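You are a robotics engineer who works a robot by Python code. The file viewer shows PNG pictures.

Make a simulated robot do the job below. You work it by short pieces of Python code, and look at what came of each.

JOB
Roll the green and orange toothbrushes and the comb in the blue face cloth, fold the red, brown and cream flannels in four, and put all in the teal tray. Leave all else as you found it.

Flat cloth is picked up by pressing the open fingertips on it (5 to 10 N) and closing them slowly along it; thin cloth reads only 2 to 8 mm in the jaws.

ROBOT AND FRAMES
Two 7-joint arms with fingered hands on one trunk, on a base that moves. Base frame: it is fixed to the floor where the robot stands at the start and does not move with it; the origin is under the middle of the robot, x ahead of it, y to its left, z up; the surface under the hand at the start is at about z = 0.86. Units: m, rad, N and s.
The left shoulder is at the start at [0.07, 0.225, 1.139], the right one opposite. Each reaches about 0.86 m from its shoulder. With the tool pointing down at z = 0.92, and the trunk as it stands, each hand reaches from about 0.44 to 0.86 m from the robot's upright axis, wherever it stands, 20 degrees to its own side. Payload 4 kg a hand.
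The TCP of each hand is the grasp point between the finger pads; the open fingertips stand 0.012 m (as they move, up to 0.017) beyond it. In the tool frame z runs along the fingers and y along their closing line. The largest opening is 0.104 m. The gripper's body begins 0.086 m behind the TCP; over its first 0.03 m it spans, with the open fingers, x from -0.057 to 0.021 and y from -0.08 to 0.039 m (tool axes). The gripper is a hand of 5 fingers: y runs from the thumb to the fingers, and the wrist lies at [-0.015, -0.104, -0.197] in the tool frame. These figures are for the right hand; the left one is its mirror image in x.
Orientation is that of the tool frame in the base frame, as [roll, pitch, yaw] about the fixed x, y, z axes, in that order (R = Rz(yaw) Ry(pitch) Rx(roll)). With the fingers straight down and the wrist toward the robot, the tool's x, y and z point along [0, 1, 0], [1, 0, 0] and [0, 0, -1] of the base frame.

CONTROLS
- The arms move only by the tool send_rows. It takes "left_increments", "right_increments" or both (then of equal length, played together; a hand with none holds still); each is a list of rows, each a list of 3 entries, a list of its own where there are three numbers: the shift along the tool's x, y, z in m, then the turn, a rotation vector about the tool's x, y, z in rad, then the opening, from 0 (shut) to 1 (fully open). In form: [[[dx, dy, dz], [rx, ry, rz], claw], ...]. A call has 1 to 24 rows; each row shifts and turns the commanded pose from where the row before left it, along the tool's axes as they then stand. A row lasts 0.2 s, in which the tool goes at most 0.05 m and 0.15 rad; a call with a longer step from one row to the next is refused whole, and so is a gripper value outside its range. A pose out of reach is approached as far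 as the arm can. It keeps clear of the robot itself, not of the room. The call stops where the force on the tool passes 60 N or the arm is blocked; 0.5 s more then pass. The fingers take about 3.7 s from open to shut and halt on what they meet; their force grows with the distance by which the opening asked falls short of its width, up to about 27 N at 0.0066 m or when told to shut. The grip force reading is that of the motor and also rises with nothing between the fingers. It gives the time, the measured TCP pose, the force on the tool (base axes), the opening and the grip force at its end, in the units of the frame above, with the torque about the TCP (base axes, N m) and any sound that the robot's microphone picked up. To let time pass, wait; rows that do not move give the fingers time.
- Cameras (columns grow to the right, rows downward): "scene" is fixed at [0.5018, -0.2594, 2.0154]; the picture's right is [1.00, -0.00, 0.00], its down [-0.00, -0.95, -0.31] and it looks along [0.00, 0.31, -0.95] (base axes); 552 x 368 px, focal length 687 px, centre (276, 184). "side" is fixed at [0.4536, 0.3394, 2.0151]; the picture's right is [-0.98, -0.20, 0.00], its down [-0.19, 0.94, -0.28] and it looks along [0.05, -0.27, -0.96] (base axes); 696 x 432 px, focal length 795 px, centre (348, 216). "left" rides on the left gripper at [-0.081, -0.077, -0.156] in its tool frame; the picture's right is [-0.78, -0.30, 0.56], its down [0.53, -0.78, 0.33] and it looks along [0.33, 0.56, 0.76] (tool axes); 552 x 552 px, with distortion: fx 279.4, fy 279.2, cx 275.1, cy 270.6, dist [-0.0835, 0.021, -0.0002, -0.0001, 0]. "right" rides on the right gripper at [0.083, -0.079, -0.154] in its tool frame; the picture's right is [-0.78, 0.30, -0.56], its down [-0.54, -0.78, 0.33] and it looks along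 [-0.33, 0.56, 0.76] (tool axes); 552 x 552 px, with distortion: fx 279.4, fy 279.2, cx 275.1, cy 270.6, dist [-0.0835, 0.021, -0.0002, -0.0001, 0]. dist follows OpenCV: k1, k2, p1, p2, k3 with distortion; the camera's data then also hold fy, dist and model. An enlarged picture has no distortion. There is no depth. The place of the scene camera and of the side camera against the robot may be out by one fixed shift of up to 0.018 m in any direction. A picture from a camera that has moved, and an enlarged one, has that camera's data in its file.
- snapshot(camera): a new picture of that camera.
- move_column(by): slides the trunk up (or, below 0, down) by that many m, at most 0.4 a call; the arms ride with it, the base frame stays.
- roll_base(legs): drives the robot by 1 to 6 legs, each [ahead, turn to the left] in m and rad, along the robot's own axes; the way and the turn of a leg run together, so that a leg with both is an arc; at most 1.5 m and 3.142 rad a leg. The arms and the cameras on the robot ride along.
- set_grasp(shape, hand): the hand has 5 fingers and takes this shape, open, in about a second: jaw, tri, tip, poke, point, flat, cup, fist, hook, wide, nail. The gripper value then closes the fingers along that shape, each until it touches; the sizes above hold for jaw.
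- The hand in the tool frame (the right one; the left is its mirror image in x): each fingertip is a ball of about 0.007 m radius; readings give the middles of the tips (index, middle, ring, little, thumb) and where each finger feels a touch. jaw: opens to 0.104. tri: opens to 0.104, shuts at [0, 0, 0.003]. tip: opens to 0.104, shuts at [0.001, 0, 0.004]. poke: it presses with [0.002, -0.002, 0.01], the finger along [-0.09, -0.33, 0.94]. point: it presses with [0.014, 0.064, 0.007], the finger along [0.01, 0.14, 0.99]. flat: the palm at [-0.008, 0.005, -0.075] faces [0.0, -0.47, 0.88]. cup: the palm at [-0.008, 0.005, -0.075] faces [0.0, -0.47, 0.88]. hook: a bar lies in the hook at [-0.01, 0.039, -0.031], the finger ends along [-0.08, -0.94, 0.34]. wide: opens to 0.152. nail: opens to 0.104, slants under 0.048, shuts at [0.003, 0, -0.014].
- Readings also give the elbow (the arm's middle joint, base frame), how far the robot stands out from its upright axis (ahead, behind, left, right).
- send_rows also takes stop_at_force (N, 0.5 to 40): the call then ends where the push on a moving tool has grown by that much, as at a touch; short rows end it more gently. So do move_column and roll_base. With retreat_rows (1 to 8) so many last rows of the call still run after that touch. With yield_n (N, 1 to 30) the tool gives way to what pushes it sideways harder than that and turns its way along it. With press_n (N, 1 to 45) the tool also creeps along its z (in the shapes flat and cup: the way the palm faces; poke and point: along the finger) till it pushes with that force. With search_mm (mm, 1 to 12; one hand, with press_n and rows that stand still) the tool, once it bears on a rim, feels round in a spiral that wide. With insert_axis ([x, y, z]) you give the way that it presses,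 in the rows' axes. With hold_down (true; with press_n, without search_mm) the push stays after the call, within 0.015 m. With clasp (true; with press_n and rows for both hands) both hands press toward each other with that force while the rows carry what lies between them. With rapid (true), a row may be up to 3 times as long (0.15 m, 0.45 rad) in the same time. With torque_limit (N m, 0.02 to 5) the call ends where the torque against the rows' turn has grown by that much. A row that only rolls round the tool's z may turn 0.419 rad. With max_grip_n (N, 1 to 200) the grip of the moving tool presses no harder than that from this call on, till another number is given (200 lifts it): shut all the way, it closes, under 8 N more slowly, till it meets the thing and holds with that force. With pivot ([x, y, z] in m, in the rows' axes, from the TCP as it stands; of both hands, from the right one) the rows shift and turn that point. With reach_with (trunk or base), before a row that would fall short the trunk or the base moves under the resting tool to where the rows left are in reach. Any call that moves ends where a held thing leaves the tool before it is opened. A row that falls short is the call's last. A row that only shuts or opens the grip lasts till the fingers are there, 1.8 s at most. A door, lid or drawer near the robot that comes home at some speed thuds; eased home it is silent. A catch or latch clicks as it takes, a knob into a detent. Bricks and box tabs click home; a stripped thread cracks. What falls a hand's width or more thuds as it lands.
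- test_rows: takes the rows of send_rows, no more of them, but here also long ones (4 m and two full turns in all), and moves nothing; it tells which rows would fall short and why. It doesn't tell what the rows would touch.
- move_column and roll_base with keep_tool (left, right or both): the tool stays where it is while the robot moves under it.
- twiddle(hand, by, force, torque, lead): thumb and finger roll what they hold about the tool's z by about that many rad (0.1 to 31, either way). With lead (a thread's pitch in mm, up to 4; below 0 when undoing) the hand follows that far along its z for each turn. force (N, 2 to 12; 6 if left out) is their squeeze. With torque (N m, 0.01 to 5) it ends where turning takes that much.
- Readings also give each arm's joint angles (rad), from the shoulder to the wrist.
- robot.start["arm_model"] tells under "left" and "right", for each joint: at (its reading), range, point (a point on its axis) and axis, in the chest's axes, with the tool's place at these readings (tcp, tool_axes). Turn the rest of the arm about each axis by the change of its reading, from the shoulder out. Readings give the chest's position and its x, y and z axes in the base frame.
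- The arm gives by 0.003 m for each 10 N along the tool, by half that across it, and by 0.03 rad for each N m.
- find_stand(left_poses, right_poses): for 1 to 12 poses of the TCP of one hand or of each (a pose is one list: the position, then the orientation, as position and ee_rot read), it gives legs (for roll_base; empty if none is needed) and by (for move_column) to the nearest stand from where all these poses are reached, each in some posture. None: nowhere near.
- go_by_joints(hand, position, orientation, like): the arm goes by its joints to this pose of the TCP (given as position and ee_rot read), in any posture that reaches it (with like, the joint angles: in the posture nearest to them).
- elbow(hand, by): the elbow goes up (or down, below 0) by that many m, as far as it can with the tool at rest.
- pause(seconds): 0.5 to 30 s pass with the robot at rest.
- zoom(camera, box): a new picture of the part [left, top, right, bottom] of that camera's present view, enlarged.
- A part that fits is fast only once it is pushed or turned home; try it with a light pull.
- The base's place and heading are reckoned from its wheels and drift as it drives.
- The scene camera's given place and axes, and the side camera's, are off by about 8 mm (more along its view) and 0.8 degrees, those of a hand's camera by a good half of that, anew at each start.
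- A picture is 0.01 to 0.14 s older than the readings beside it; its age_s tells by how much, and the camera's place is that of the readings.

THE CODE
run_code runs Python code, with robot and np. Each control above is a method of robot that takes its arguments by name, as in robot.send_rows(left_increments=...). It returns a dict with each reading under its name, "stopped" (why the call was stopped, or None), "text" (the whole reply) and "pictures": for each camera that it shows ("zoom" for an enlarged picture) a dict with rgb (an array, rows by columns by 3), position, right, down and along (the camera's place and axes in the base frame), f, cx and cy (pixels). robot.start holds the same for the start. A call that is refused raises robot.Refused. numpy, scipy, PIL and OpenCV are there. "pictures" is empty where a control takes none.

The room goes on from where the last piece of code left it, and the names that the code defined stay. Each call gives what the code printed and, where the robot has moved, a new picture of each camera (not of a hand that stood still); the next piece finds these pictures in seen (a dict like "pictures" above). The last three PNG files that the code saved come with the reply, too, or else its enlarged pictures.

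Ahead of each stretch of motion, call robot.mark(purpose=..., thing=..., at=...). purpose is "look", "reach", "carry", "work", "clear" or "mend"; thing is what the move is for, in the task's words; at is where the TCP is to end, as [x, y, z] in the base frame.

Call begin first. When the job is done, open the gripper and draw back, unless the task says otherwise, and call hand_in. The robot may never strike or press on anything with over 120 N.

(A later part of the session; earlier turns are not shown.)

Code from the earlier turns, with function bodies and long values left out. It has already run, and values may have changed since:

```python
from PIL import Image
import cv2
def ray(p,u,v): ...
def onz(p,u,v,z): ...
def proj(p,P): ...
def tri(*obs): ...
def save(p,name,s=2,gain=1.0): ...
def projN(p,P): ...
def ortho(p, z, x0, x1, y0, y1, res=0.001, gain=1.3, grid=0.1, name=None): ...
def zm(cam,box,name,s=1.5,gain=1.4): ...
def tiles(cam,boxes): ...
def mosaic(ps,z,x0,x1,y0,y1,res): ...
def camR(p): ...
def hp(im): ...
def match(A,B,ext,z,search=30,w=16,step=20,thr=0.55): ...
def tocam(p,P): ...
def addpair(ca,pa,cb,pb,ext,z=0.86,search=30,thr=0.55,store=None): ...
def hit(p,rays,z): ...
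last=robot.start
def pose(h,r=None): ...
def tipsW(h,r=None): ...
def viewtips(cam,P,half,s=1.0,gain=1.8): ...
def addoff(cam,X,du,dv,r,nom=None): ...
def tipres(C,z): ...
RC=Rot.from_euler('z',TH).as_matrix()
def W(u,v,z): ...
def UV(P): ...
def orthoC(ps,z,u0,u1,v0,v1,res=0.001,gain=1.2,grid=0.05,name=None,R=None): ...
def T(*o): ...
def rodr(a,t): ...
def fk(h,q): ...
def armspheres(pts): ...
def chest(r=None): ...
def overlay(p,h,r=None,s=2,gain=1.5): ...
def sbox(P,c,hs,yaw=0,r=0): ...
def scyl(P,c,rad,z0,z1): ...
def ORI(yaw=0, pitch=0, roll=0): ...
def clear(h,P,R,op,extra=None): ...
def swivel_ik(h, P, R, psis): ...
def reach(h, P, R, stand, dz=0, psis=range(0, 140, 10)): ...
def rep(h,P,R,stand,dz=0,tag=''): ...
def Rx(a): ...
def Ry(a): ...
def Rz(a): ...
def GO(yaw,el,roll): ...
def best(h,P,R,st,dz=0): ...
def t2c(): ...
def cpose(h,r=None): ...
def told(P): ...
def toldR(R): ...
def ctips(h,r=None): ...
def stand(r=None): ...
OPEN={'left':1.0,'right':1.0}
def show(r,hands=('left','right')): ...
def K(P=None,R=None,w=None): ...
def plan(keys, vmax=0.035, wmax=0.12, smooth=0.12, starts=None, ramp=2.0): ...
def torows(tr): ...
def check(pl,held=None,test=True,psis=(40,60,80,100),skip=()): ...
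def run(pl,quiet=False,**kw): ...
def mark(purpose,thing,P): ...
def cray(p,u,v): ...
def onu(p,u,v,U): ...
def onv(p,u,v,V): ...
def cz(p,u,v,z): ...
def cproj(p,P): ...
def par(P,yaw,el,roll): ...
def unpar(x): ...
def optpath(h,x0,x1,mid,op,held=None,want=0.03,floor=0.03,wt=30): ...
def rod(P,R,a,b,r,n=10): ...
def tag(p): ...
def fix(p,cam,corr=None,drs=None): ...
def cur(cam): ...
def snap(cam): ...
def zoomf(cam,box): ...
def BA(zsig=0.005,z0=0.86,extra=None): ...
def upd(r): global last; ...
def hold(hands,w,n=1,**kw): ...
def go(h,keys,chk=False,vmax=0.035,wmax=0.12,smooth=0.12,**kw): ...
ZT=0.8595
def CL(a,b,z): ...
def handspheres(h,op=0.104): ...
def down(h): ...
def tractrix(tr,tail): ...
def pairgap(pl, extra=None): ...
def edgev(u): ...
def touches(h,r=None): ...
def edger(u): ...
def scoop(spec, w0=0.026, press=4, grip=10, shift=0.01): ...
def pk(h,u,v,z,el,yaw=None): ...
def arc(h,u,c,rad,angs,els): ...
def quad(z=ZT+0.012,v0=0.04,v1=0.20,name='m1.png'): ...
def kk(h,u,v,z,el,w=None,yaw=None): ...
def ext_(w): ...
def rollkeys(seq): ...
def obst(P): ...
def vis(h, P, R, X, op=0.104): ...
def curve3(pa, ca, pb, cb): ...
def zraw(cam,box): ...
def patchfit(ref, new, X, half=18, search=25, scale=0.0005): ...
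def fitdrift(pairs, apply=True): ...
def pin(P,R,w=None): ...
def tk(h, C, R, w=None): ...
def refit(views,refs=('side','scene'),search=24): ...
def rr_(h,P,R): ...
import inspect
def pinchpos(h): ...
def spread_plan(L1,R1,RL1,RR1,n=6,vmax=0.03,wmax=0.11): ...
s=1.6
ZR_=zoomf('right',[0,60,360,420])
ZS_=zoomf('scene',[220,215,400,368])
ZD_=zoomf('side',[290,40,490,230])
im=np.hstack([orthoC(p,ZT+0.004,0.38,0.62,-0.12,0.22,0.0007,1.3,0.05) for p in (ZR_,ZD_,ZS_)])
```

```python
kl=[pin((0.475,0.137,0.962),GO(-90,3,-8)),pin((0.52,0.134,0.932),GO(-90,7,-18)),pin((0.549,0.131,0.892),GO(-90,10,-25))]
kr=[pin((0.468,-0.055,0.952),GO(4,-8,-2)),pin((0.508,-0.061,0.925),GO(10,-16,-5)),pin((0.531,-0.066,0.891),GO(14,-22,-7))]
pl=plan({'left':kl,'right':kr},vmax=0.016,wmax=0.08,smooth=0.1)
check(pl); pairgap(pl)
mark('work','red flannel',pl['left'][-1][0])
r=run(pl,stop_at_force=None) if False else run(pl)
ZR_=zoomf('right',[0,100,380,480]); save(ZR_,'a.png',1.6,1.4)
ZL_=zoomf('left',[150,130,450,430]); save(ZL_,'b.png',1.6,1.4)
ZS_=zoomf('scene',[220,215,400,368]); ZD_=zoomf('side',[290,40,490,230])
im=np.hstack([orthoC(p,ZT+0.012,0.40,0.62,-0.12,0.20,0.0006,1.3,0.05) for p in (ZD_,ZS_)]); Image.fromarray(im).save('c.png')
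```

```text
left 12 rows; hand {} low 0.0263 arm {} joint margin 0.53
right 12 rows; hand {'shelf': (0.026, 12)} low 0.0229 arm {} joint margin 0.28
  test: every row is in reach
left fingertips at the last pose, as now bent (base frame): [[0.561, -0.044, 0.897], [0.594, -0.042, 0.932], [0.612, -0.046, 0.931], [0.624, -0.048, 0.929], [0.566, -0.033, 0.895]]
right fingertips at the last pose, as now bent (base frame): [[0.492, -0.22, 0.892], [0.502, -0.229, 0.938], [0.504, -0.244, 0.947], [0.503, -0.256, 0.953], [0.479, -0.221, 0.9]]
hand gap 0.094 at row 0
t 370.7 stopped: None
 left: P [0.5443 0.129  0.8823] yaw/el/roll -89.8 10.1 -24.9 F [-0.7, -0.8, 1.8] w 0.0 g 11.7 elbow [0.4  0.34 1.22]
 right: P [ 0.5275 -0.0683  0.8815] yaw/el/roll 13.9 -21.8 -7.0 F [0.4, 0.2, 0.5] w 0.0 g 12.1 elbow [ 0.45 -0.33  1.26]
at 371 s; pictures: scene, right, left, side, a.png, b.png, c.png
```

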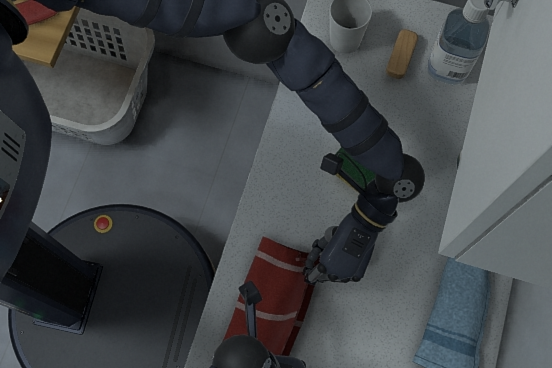

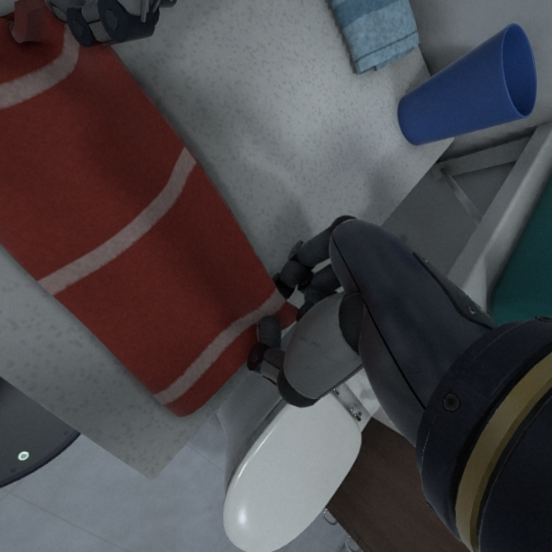

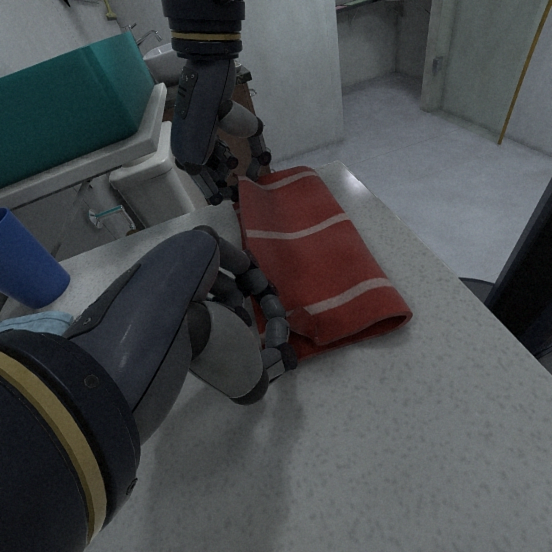

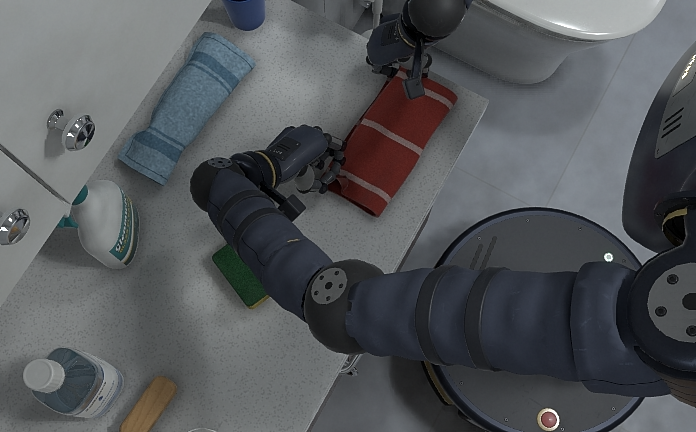

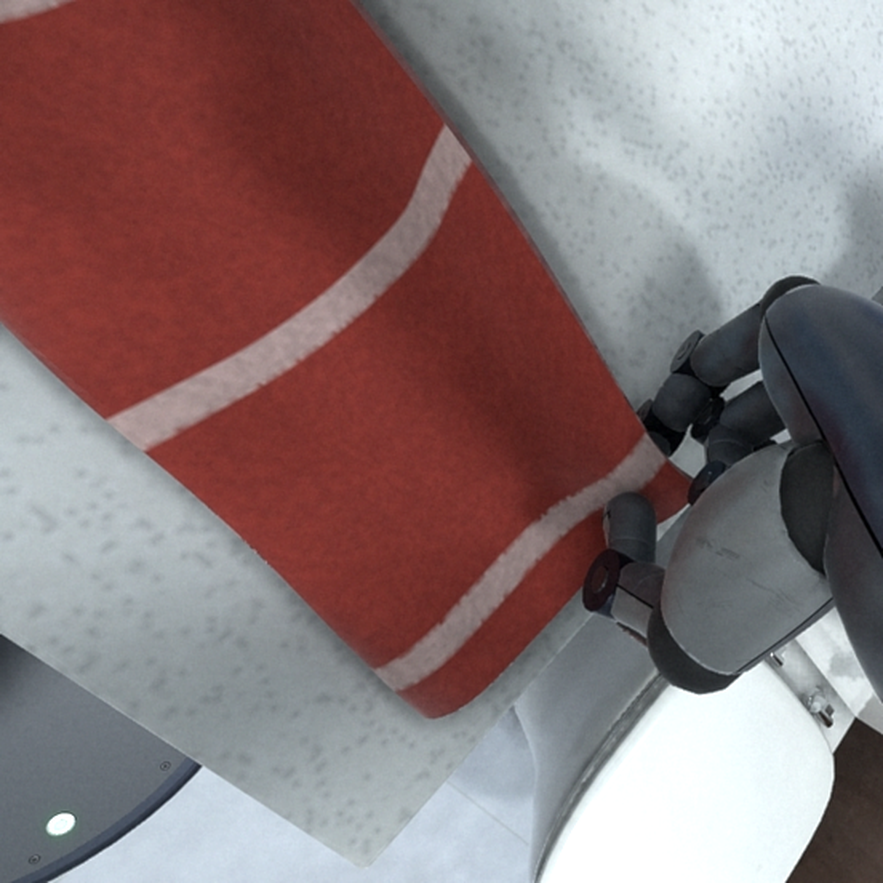

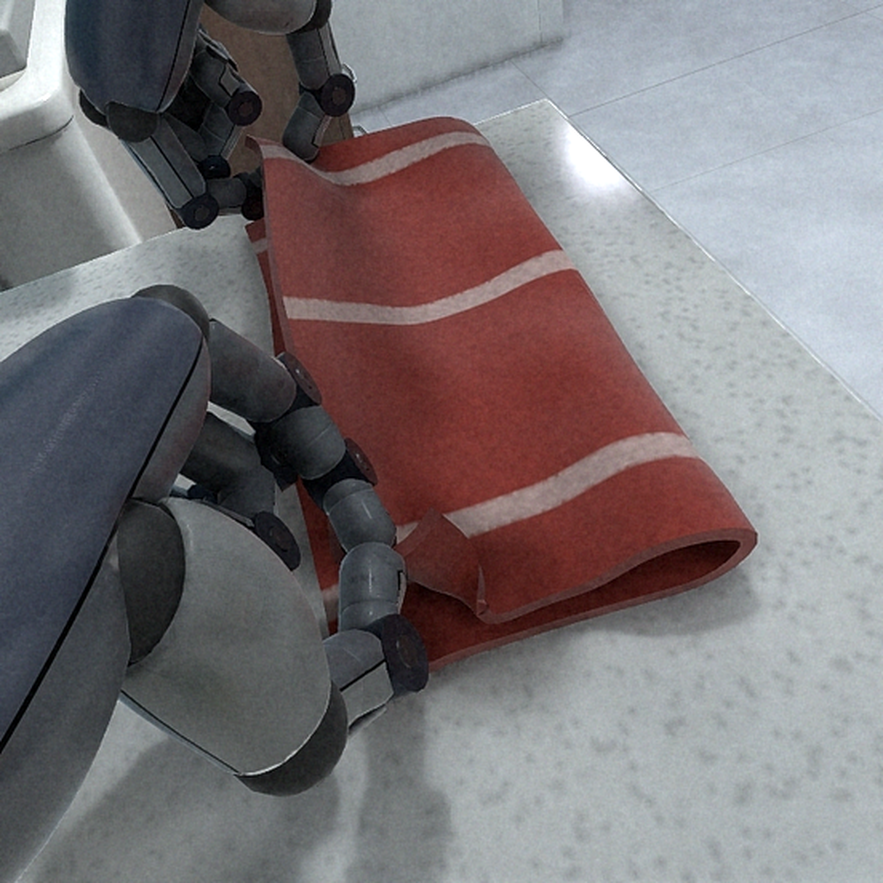

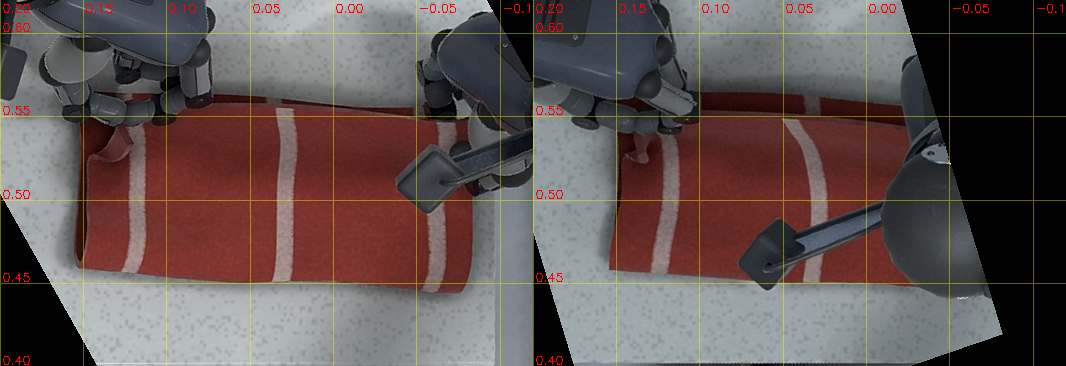

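```python
RL=GO(-90,10,-25); RR=GO(14,-22,-7)
pl1=plan({'left':[pin((0.552,0.132,0.886),RL)],'right':[pin((0.534,-0.066,0.885),RR)]},vmax=0.006,ramp=1)
st_={h:pl1[h][-1] for h in pl1}
for i in range(1,6):
    pl1['left'].append((pin((0.552+0.0008*i,0.132+0.0026*i,0.886),RL)[0],RL,0.028/0.104))
    pl1['right'].append((pin((0.534+0.0026*i,-0.066,0.885),RR)[0],RR,0.028/0.104))
st_={h:pl1[h][-1] for h in pl1}
pl2=plan({'left':[pin((0.558,0.162,0.893),RL,0.028),pin((0.55,0.170,0.925),GO(-90,8,-15),0.028),K((0.512,0.152,0.925),GO(-90,6,0),0.028)],
          'right':[pin((0.560,-0.063,0.890),RR,0.028),pin((0.555,-0.066,0.93),GO(10,-12,-5),0.028),K((0.49,-0.14,0.99),GO(0,0,5),0.028)]},vmax=0.02,wmax=0.1,smooth=0.08,starts=st_,ramp=1.5)
pl={h:pl1[h]+pl2[h][1:] for h in pl1}
check(pl); pairgap(pl)
```

```text
left 19 rows; hand {} low 0.0186 arm {} joint margin 0.48
right 19 rows; hand {'shelf': (0.016, 11)} low 0.0107 arm {} joint margin 0.21
  test: every row is in reach
left fingertips at the last pose, as now bent (base frame): [[0.531, -0.011, 0.938], [0.546, -0.005, 0.984], [0.563, -0.008, 0.99], [0.576, -0.009, 0.994], [0.537, 0.0, 0.939]]
right fingertips at the last pose, as now bent (base frame): [[0.431, -0.281, 1.005], [0.418, -0.295, 1.049], [0.413, -0.311, 1.054], [0.407, -0.322, 1.057], [0.416, -0.278, 1.006]]
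hand gap 0.106 at row 0
at 371 s; pictures: scene, side
```

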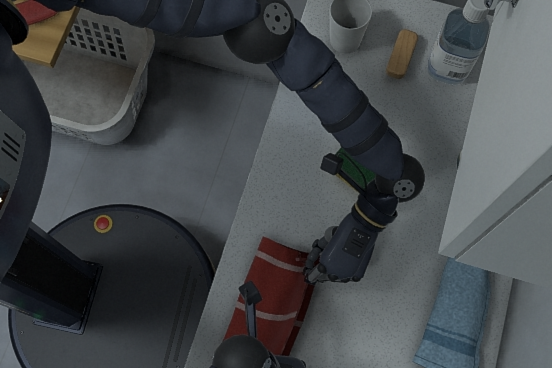

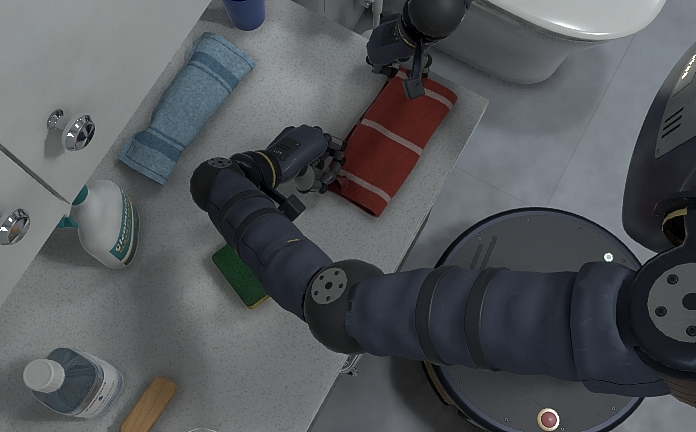

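```python
mark('clear','red flannel',pl['left'][-1][0])
r=run(pl)
ZR_=zoomf('right',[0,100,380,480]); save(ZR_,'a.png',1.6,1.4)
ZL_=zoomf('left',[180,150,440,410]); save(ZL_,'b.png',1.6,1.4)
ZS_=zoomf('scene',[220,215,400,368]); ZD_=zoomf('side',[290,40,490,230])
im=np.hstack([orthoC(p,ZT+0.009,0.40,0.62,-0.12,0.20,0.0006,1.3,0.05) for p in (ZD_,ZS_,ZL_)]); Image.fromarray(im).save('c.png')
```

```text
t 375.5 stopped: None
 left: P [0.5128 0.1528 0.9246] yaw/el/roll -90.3 6.3 0.0 F [-1.0, -1.8, 1.9] w 0.0289 g 0.0 elbow [0.35 0.47 1.28]
 right: P [ 0.4899 -0.1405  0.9907] yaw/el/roll -0.0 0.1 4.9 F [1.3, 0.3, -1.5] w 0.0277 g 0.0 elbow [ 0.36 -0.46  1.3 ]
at 375 s; pictures: scene, right, left, side, a.png, b.png, c.png
```

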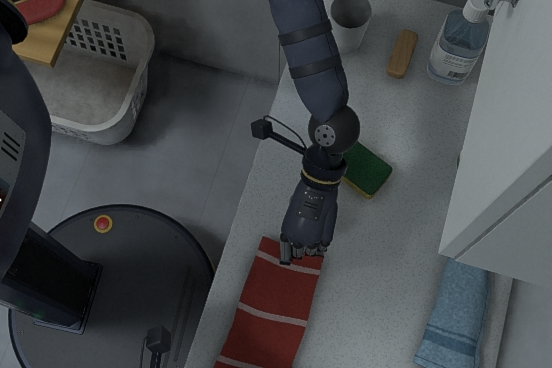

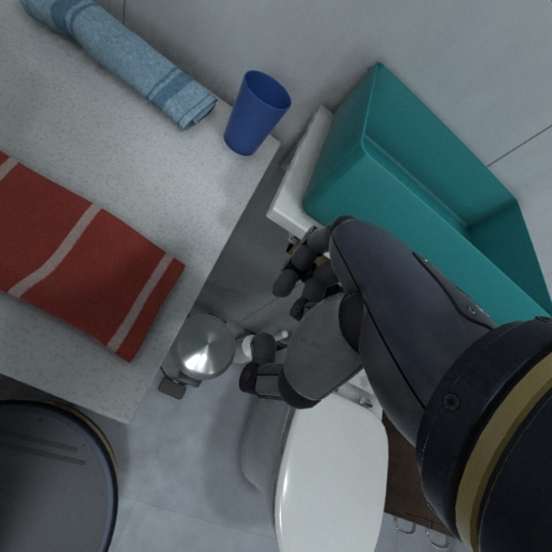

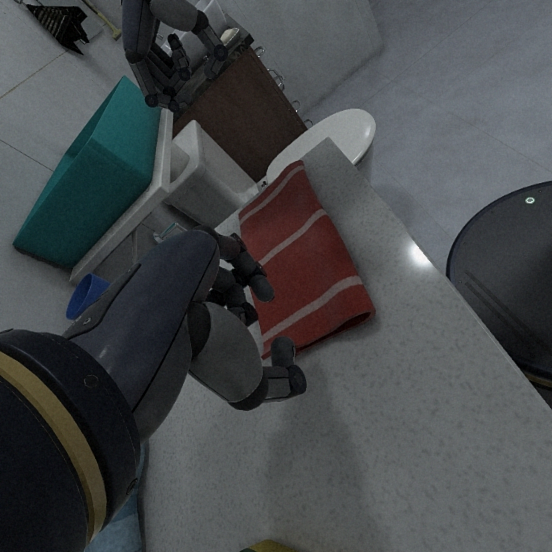

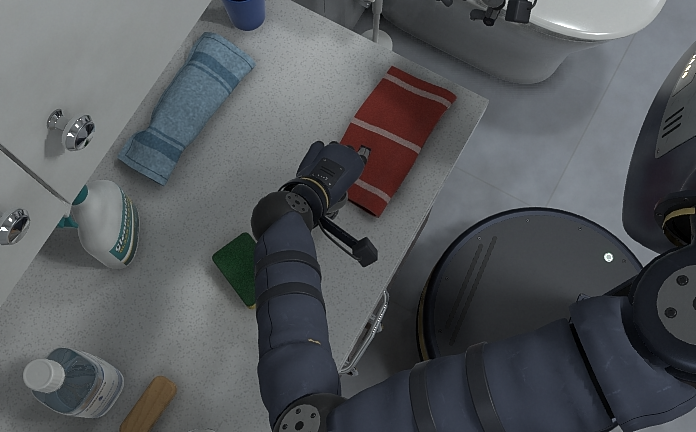

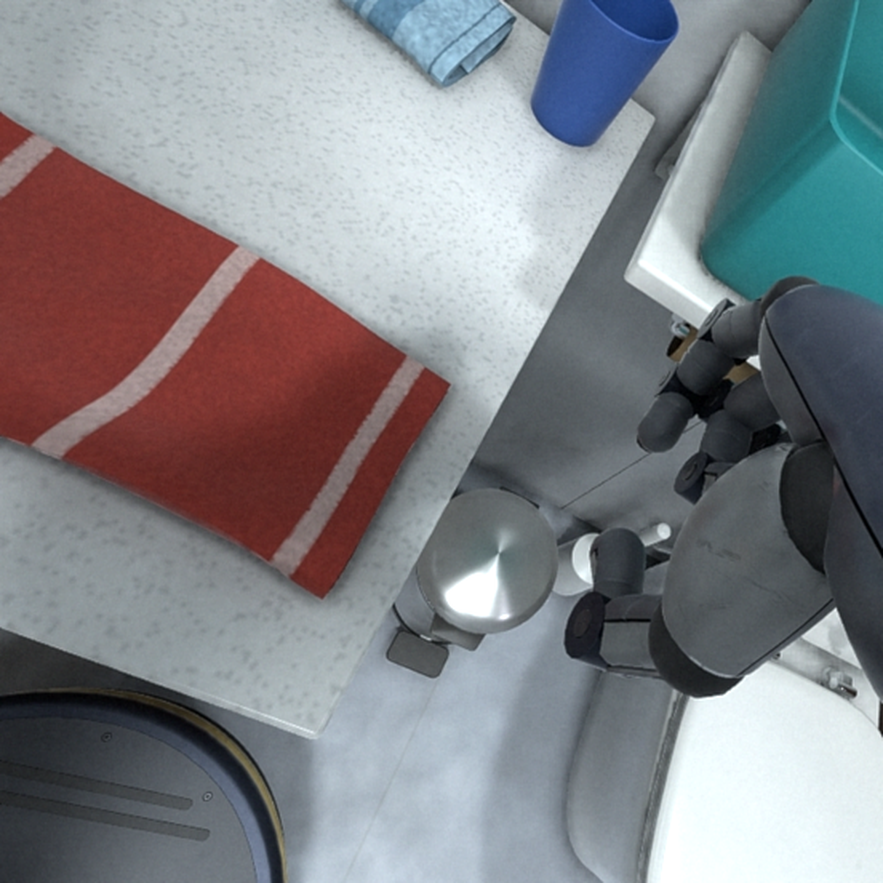

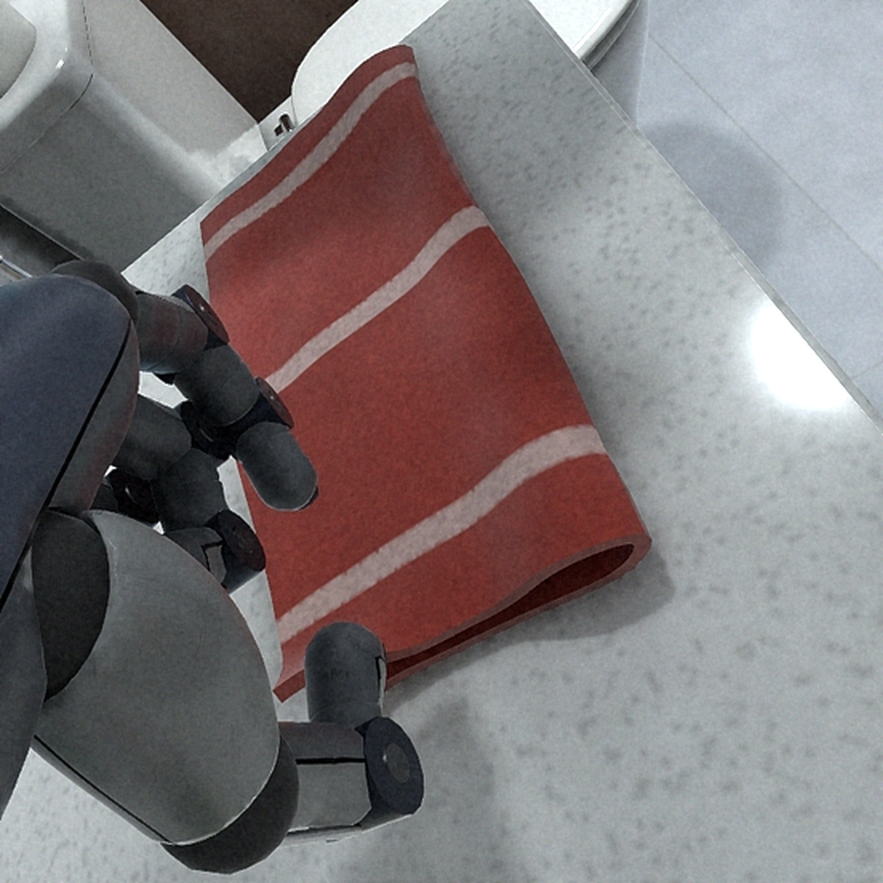

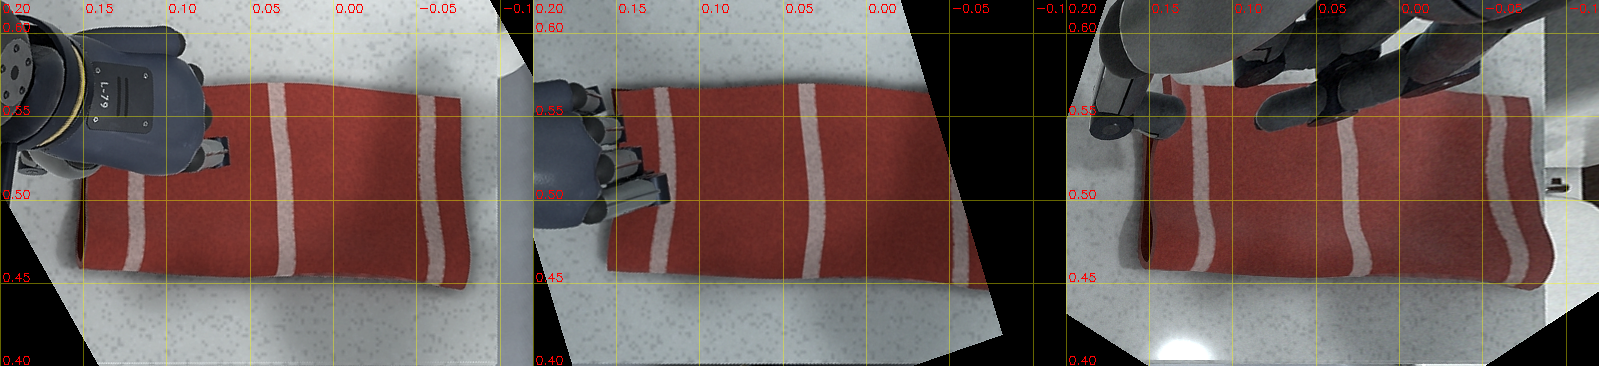

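```python
ZL_=zoomf('left',[250,290,390,390]); save(ZL_,'a.png',1.6,1.5)
print(ZL_['rgb'].shape)
for u in (0.48,0.50,0.51,0.52,0.53):
    print(u,[ (np.array(cproj(ZL_,(u,v,ZT+0.001)))*1.6).round() for v in (0.145,0.150,0.155)])
R=GO(-87,6,0); print(clear('left',np.array([0.5,0.15,0.856]),R,0.026,None)[1])
R=GO(-90,13,0); print(clear('left',np.array([0.5,0.15,0.856]),R,0.028,None)[1])
print(np.array(last['left_fingertips']))
```

```text
(552, 552, 3)
0.48 [array([636., 301.]), array([652., 332.]), array([667., 364.])]
0.5 [array([514., 368.]), array([527., 400.]), array([540., 431.])]
0.51 [array([455., 401.]), array([467., 432.]), array([479., 464.])]
0.52 [array([398., 432.]), array([409., 463.]), array([420., 495.])]
0.53 [array([342., 463.]), array([352., 494.]), array([363., 525.])]
0.0007851390096178523
-0.0024390788574207845
[[-0.0022  0.0213 -0.0145]
 [ 0.0082 -0.0029 -0.0478]
 [ 0.0259 -0.0065 -0.0563]
 [ 0.0365 -0.0079 -0.0613]
 [-0.0012 -0.0226 -0.0152]]
at 375 s; pictures: a.png
```

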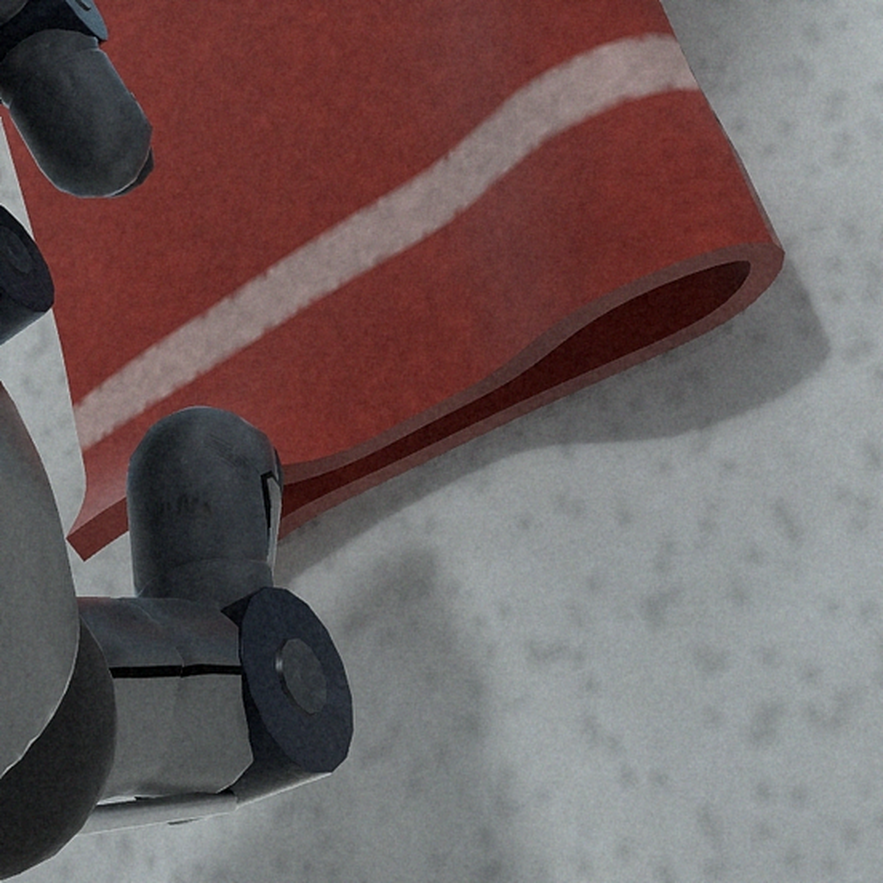

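```python
Rs=GO(-90,13,0); Ps=np.array([0.513,0.1405,0.8585])
mark('reach','red flannel',Ps)
pl=plan({'left':[K(Ps+[0,0.002,0.025],Rs,0.028),K(Ps+[0,0,0.007],Rs,0.028)]},vmax=0.02,smooth=0.05)
r=run(pl,quiet=True)
r=scoop({'left':(Ps,Rs,(0,-1,0))},w0=0.028,press=4,grip=12,shift=0.008)
ZL_=zoomf('left',[220,240,400,420]); save(ZL_,'a.png',1.6,1.5)
ZS_=zoomf('scene',[220,215,400,368]); save(ZS_,'b.png',1.4,1.3)
```

```text
t 380.8 stopped: None
 left: P [0.5131 0.1314 0.8584] yaw/el/roll -89.9 13.3 0.0 F [-1.6, 0.2, 6.0] w 0.0057 g 11.8 elbow [0.34 0.44 1.21]
at 381 s; pictures: scene, left, side, a.png, b.png
```

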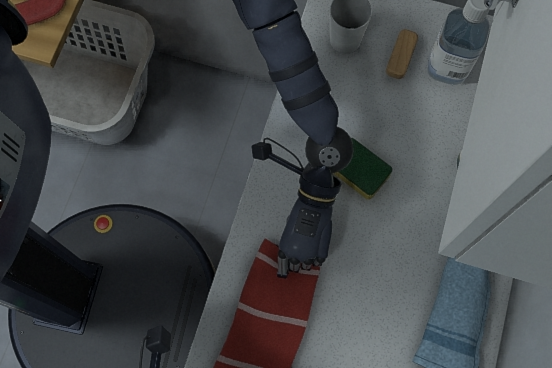

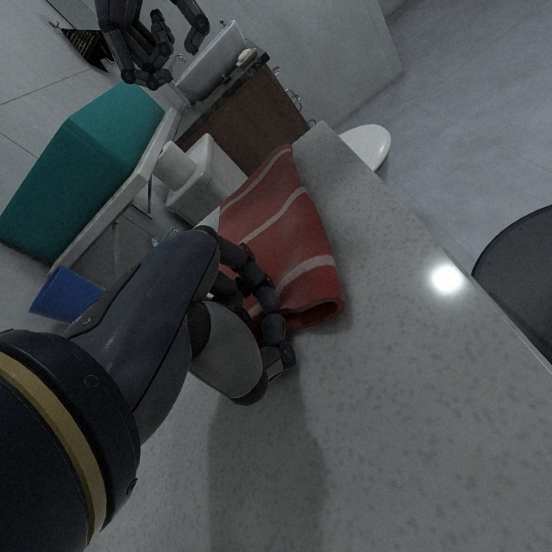

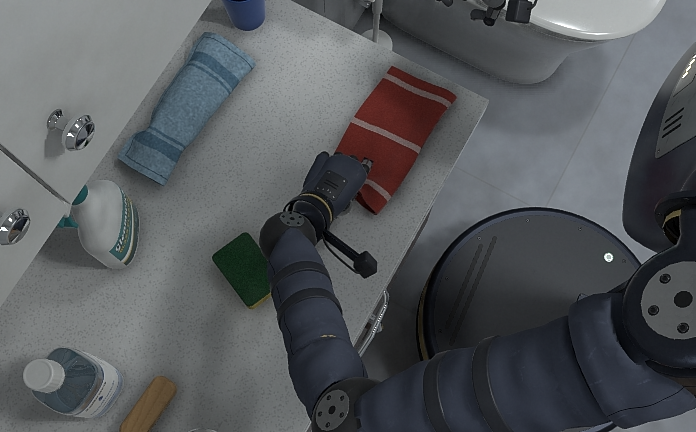

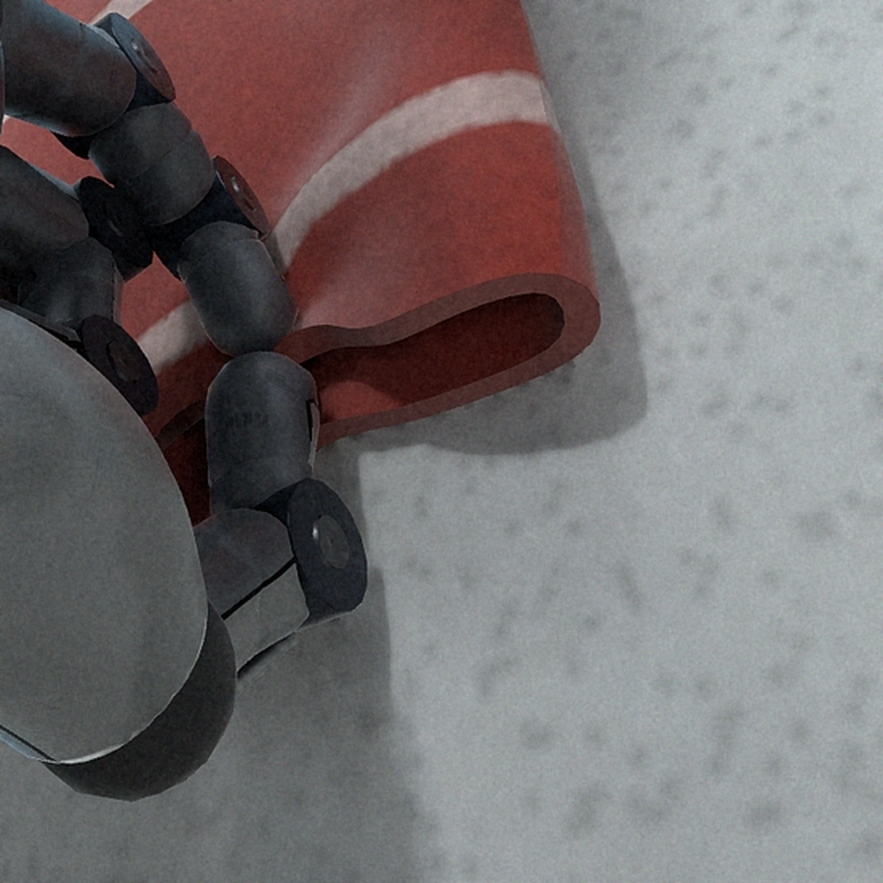

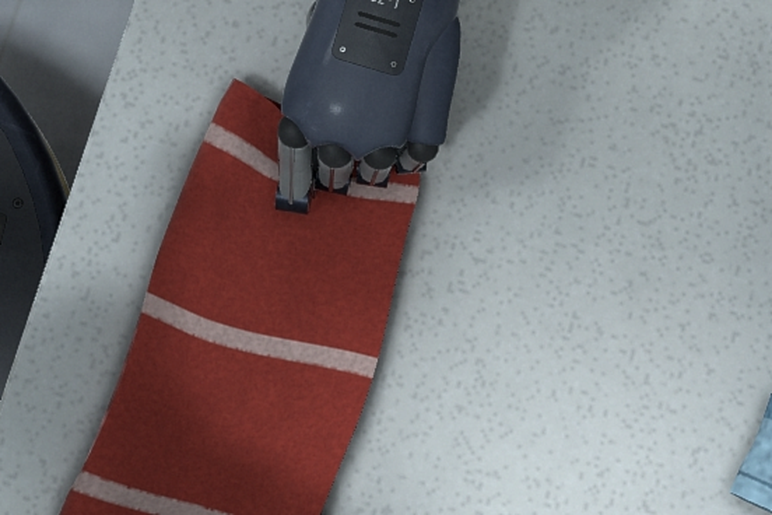

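```python
tp=ctips('right'); full=zoomf('left',[0,0,552,552])
px=np.array([cproj(full,x) for x in tp]); print(px, np.array(last['right_fingertips']))
c=(px[0]+px[4])/2
Z=zoomf('left',[c[0]-50,max(0,c[1]-60),c[0]+50,max(0,c[1]-60)+100]); save(Z,'a.png',1.5,2.0)
# ortho view in the u-z plane through the right pinch
vv=tp[[0,4],1].mean(); res=0.00015
U=np.arange(0.43,0.56,res); Zs=np.arange(1.05,0.98,-res)
P=np.stack(np.broadcast_arrays(U[None,:],vv,Zs[:,None]),-1).astype(float)@RC.T
uu,ww=projN(Z,P); im=cv2.remap(Z['rgb'],uu.astype(np.float32),ww.astype(np.float32),cv2.INTER_CUBIC)
im=np.clip(im*2.2,0,255).astype(np.uint8).copy()
for x in tp[[0,4]]: cv2.circle(im,(int((x[0]-0.43)/res),int((1.05-x[2])/res)),3,(255,0,0),-1)
zt=cpose('right')[0][2]; cv2.line(im,(0,int((1.05-zt-0.004)/res)),(im.shape[1],int((1.05-zt-0.004)/res)),(255,255,0),1)
Image.fromarray(im).save('b.png')
```

```text
[[170.3277  80.2395]
 [160.1642  33.4074]
 [161.4296  25.1225]
 [158.5969  17.9973]
 [194.2511  49.5859]] [[ 0.0016  0.0207 -0.0145]
 [-0.0083 -0.0027 -0.0483]
 [-0.0244 -0.0073 -0.0545]
 [-0.0369 -0.0082 -0.0624]
 [ 0.0016 -0.0222 -0.0156]]
at 381 s; pictures: a.png, b.png
```

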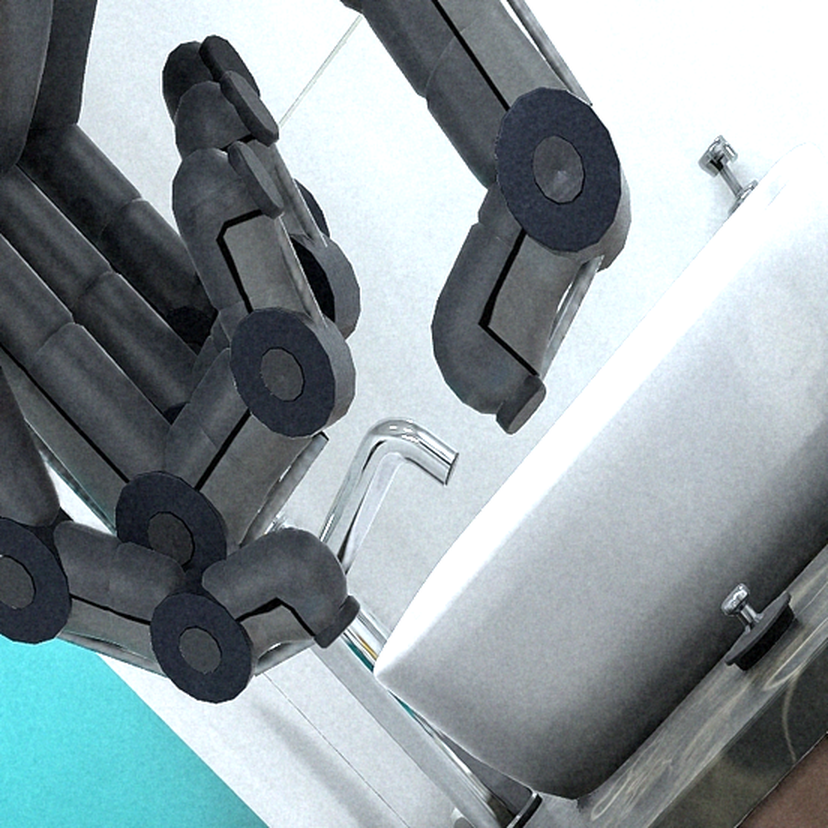

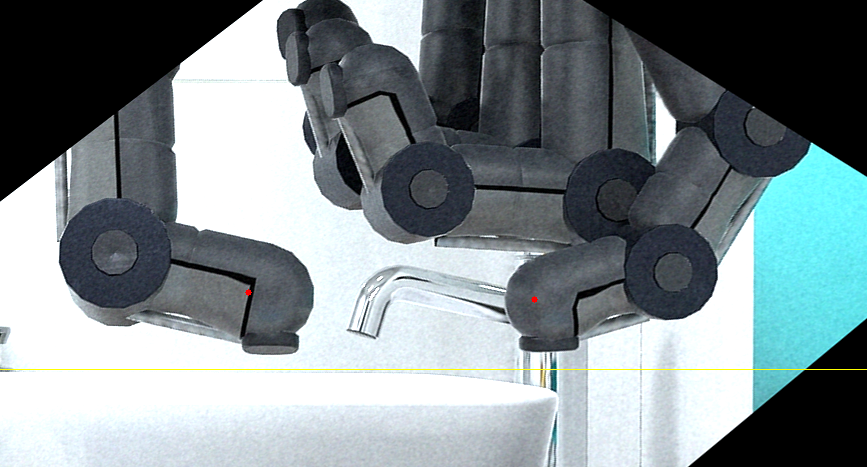

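```python
mark('mend','red flannel',(0.508,0.136,0.857))
R13=GO(-90,13,0); R6=GO(-90,6,0)
P0=cpose('left')[0]
tr=[(P0,cpose('left')[1],OPEN['left'])]
for i in range(1,8):
    f=i/7; tr.append((np.array([0.513-0.005*f,P0[1]+0.014*f,0.8584+0.008*min(1,2*f)]),GO(-90,13-7*f,0),0.04/0.104))
tr.append((np.array([0.508,0.146,0.8665]),R6,0.04/0.104))
r=run({'left':tr})
print(r['text'][:1500])
ZL_=zoomf('left',[220,240,400,420]); save(ZL_,'a.png',1.6,1.5)
for u in (0.49,0.50,0.51,0.52):
    print(u,[ (np.array(cproj(ZL_,(u,v,ZT+0.001)))*1.6).round() for v in (0.145,0.150,0.155)])
```

```text
t 382.6 stopped: None
 left: P [0.5081 0.1465 0.8645] yaw/el/roll -89.7 6.1 -0.0 F [-0.6, 0.7, 1.6] w 0.041 g 0.1 elbow [0.35 0.45 1.24]
time_s: 382.6
left_position: [0.53, -0.015, 0.8645]
left_ee_rot: [3.035, 0.0, -0.302]
left_contact_force: [-0.6, 0.7, 1.6]
left_moment: [0.09, -0.17, 0.05]
left_gripper_width: 0.041
left_grasp_force: 0.1
left_shape: nail
left_fingertips: [[-0.0007, 0.0279, -0.014], [0.0088, -0.0043, -0.0475], [0.025, -0.0067, -0.056], [0.0362, -0.0079, -0.0622], [-0.002, -0.0282, -0.0154]]
left_joint angles: [0.962, 0.637, -1.789, 1.391, 2.1, -0.548, -1.457]
left_elbow: [0.472, 0.321, 1.238]
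right_position: [0.4256, -0.283, 0.9905]
right_ee_rot: [3.14, -0.084, 1.262]
right_contact_force: [1.1, 0.1, -1.8]
right_moment: [0.02, -0.09, -0.17]
right_gripper_width: 0.0277
right_grasp_force: 0.0
right_shape: nail
right_fingertips: [[0.0016, 0.0207, -0.0145], [-0.0083, -0.0027, -0.0483], [-0.0244, -0.0073, -0.0545], [-0.0369, -0.0082, -0.0624], [0.0016, -0.0222, -0.0156]]
right_joint angles: [1.023, 1.042, -1.861, 2.306, 0.122, -1.215, 1.796]
right_elbow: [0.202, -0.547, 1.299]
left joints allow a turn about the tool's z of: [2.443, -0.524]
trunk travel left (down, up): [-0.895, 0.045]
robot x, y, heading: [0.0967, -0.0112, -0.226]
stands out: [0.5, 0.27, 0.48, 0.57]
chest position: [0.0949, -0.0097, 1.3995]
chest axes: [[0.9754, -0.2204, -0.0001], [0.2204, 0.9754, 0.0], [0.0001, -0.0001, 1.0]]
0.49 [array([412., 341.]), array([422., 369.]), array([433., 399.])]
0.5 [array([358., 372.]), array([367., 401.]), array([376., 430.])]
0.51 [array([305., 403.]), array([314., 431.]), array([322., 461.])]
0.52 [array([255., 432.]), array([262., 461.]), array([269., 490.])]
at 383 s; pictures: scene, left, side, a.png
```

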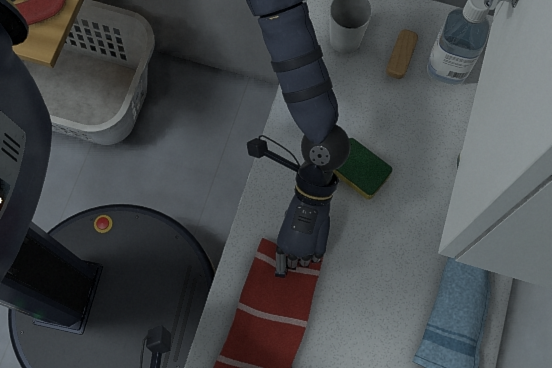

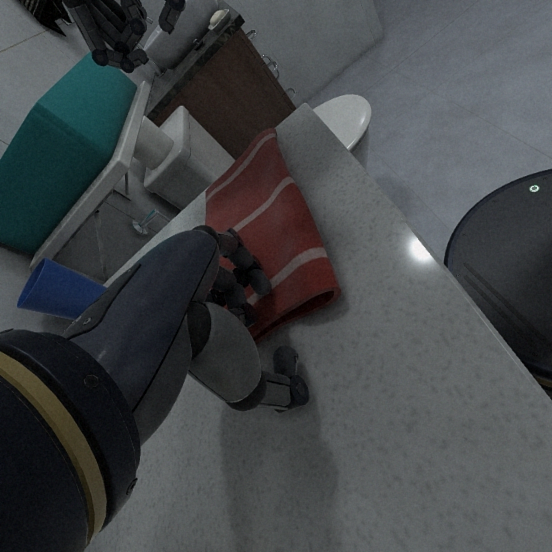

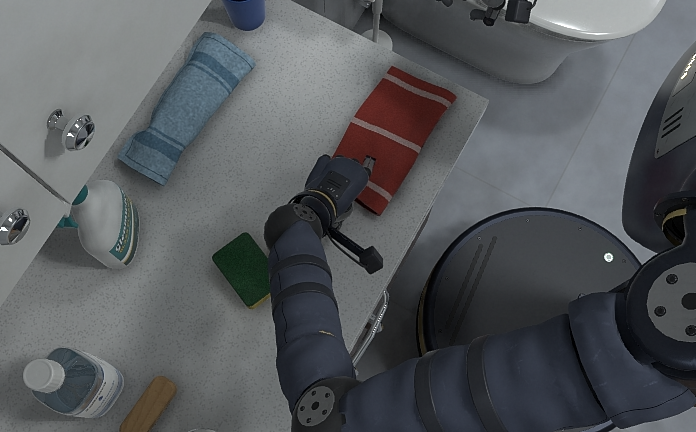

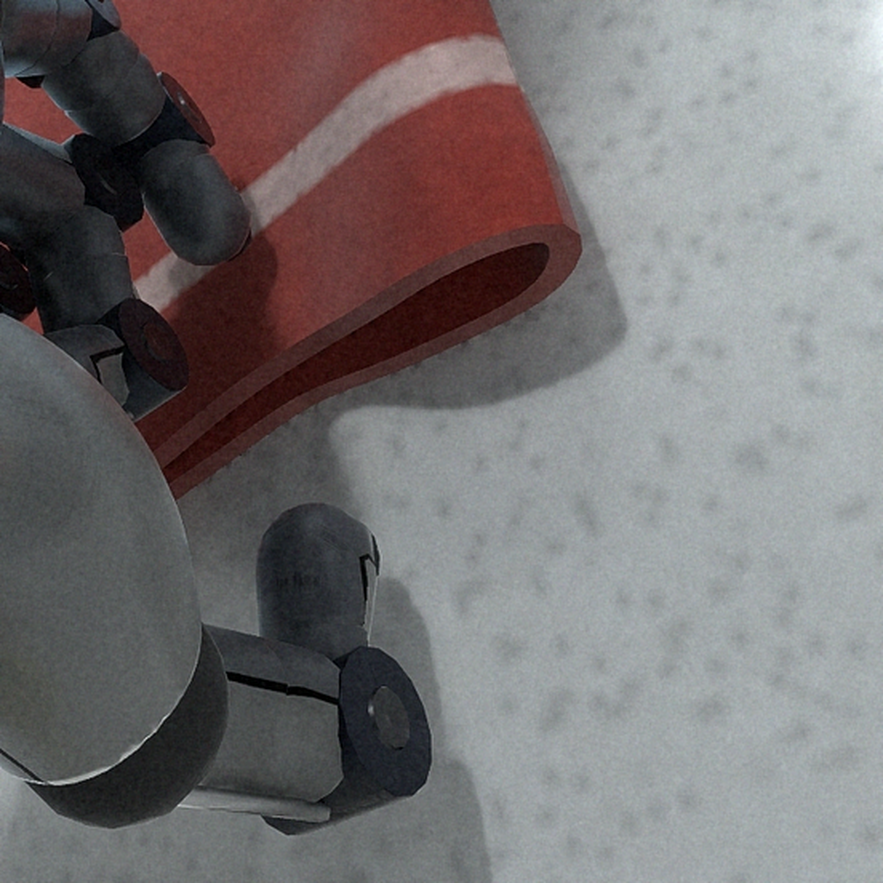

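```python
mark('reach','red flannel',(0.508,0.131,0.856))
pl=plan({'left':[K((0.508,0.132,0.8645),R6),K((0.508,0.131,0.856),R6)]},vmax=0.008,smooth=0.05,ramp=1)
r=run(pl,stop_at_force=8)
r=hold('left',0.04,4,press_n=7,hold_down=True)
print([l for l in r['text'].split('\n') if 'touch' in l or 'tips' in l]); print(ctips('left')[[0,4]])
ZL_=zoomf('left',[220,240,400,420]); save(ZL_,'a.png',1.6,1.5)
```

```text
t 383.9 stopped: None
 left: P [0.5079 0.131  0.8572] yaw/el/roll -90.3 5.7 -0.2 F [-0.7, 0.8, 2.2] w 0.041 g 0.1 elbow [0.36 0.44 1.23]
t 385.1 stopped: None
 left: P [0.5077 0.1307 0.8561] yaw/el/roll -90.2 5.7 -0.1 F [-1.1, 1.8, 6.3] w 0.0407 g 0.1 elbow [0.36 0.44 1.23]
  left_touch [None, None, None, None, [0.0015, -0.0298, -0.0074]]
['left_fingertips: [[-0.0012, 0.0268, -0.0142], [0.0088, -0.0043, -0.0475], [0.025, -0.0067, -0.056], [0.0362, -0.0079, -0.0622], [-0.002, -0.0282, -0.0154]]', 'left_touch: [-, -, -, -, [0.0015, -0.0298, -0.0074]]', 'right_fingertips: [[0.0016, 0.0207, -0.0145], [-0.0083, -0.0027, -0.0483], [-0.0244, -0.0073, -0.0545], [-0.0369, -0.0082, -0.0624], [0.0016, -0.0222, -0.0156]]']
[[0.5064 0.1055 0.8729]
 [0.5058 0.1603 0.8686]]
at 385 s; pictures: scene, left, side, a.png
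```

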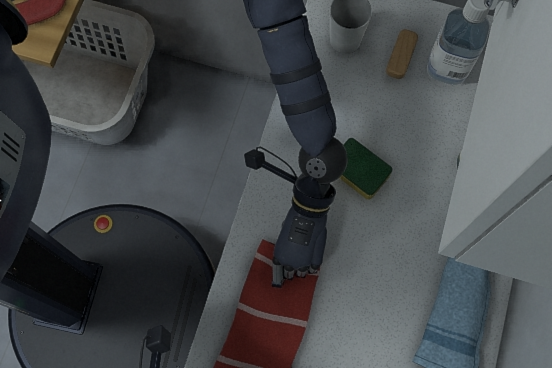

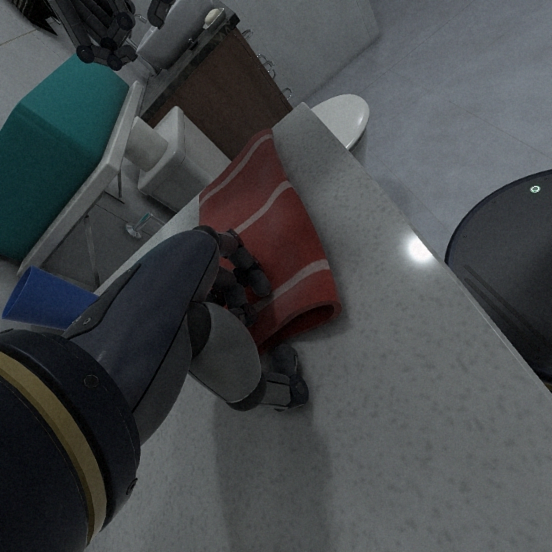

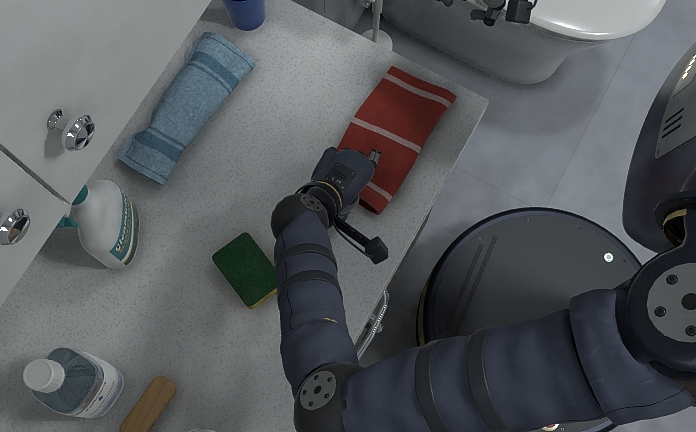

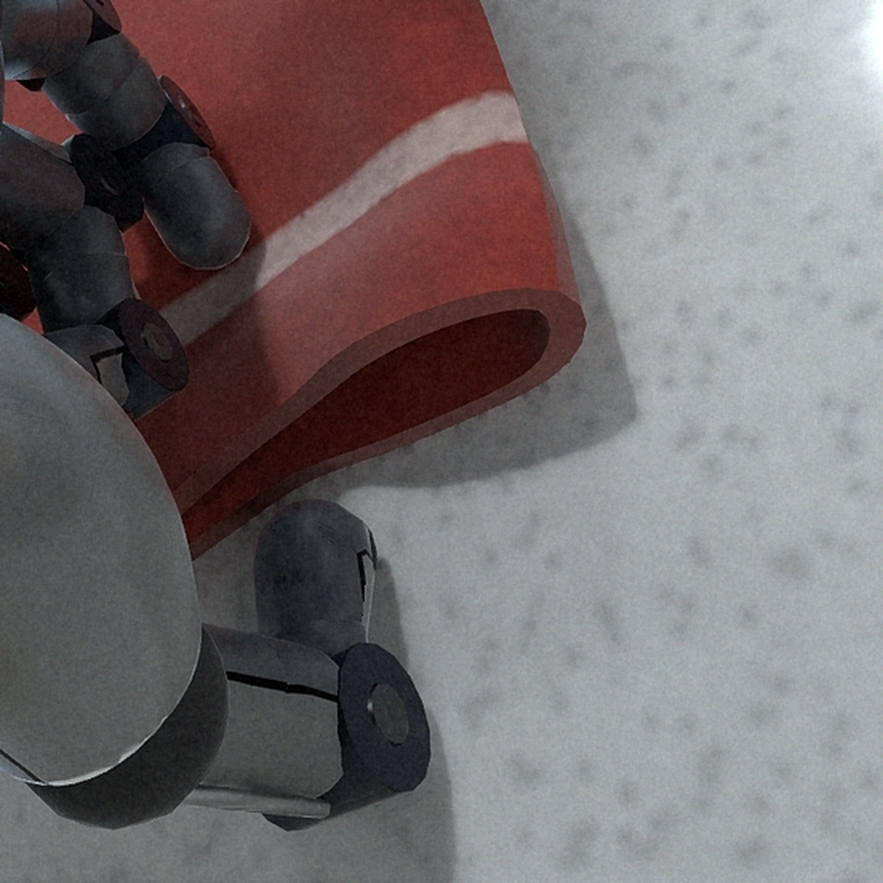

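```python
def close_in(h,inward,w0,shift,press=6,grip=12,sink=0.0008):
    P,R=cpose(h); tr=[(P,R,w0/0.104)]
    for w in list(np.arange(w0-0.004,0.002,-0.004))+[0,0,0]:
        sft=min(shift,(w0-w)/2); tr.append((P+np.array(inward)*sft-[0,0,min(sink,0.1*sft)],R,w/0.104))
    r=run({h:tr},press_n=press,max_grip_n=grip); touches(h); return r
r=close_in('left',(0,-1,0),0.04,0.016)
ZL_=zoomf('left',[220,240,400,420]); save(ZL_,'a.png',1.6,1.5)
ZS_=zoomf('scene',[220,215,400,368]); save(ZS_,'b.png',1.4,1.3)
```

```text
t 387.8 stopped: None
 left: P [0.5081 0.1148 0.8553] yaw/el/roll -90.2 5.7 -0.1 F [0.8, 2.2, 6.1] w 0.0084 g 12.1 elbow [0.36 0.43 1.23]
at 388 s; pictures: scene, left, side, a.png, b.png
```

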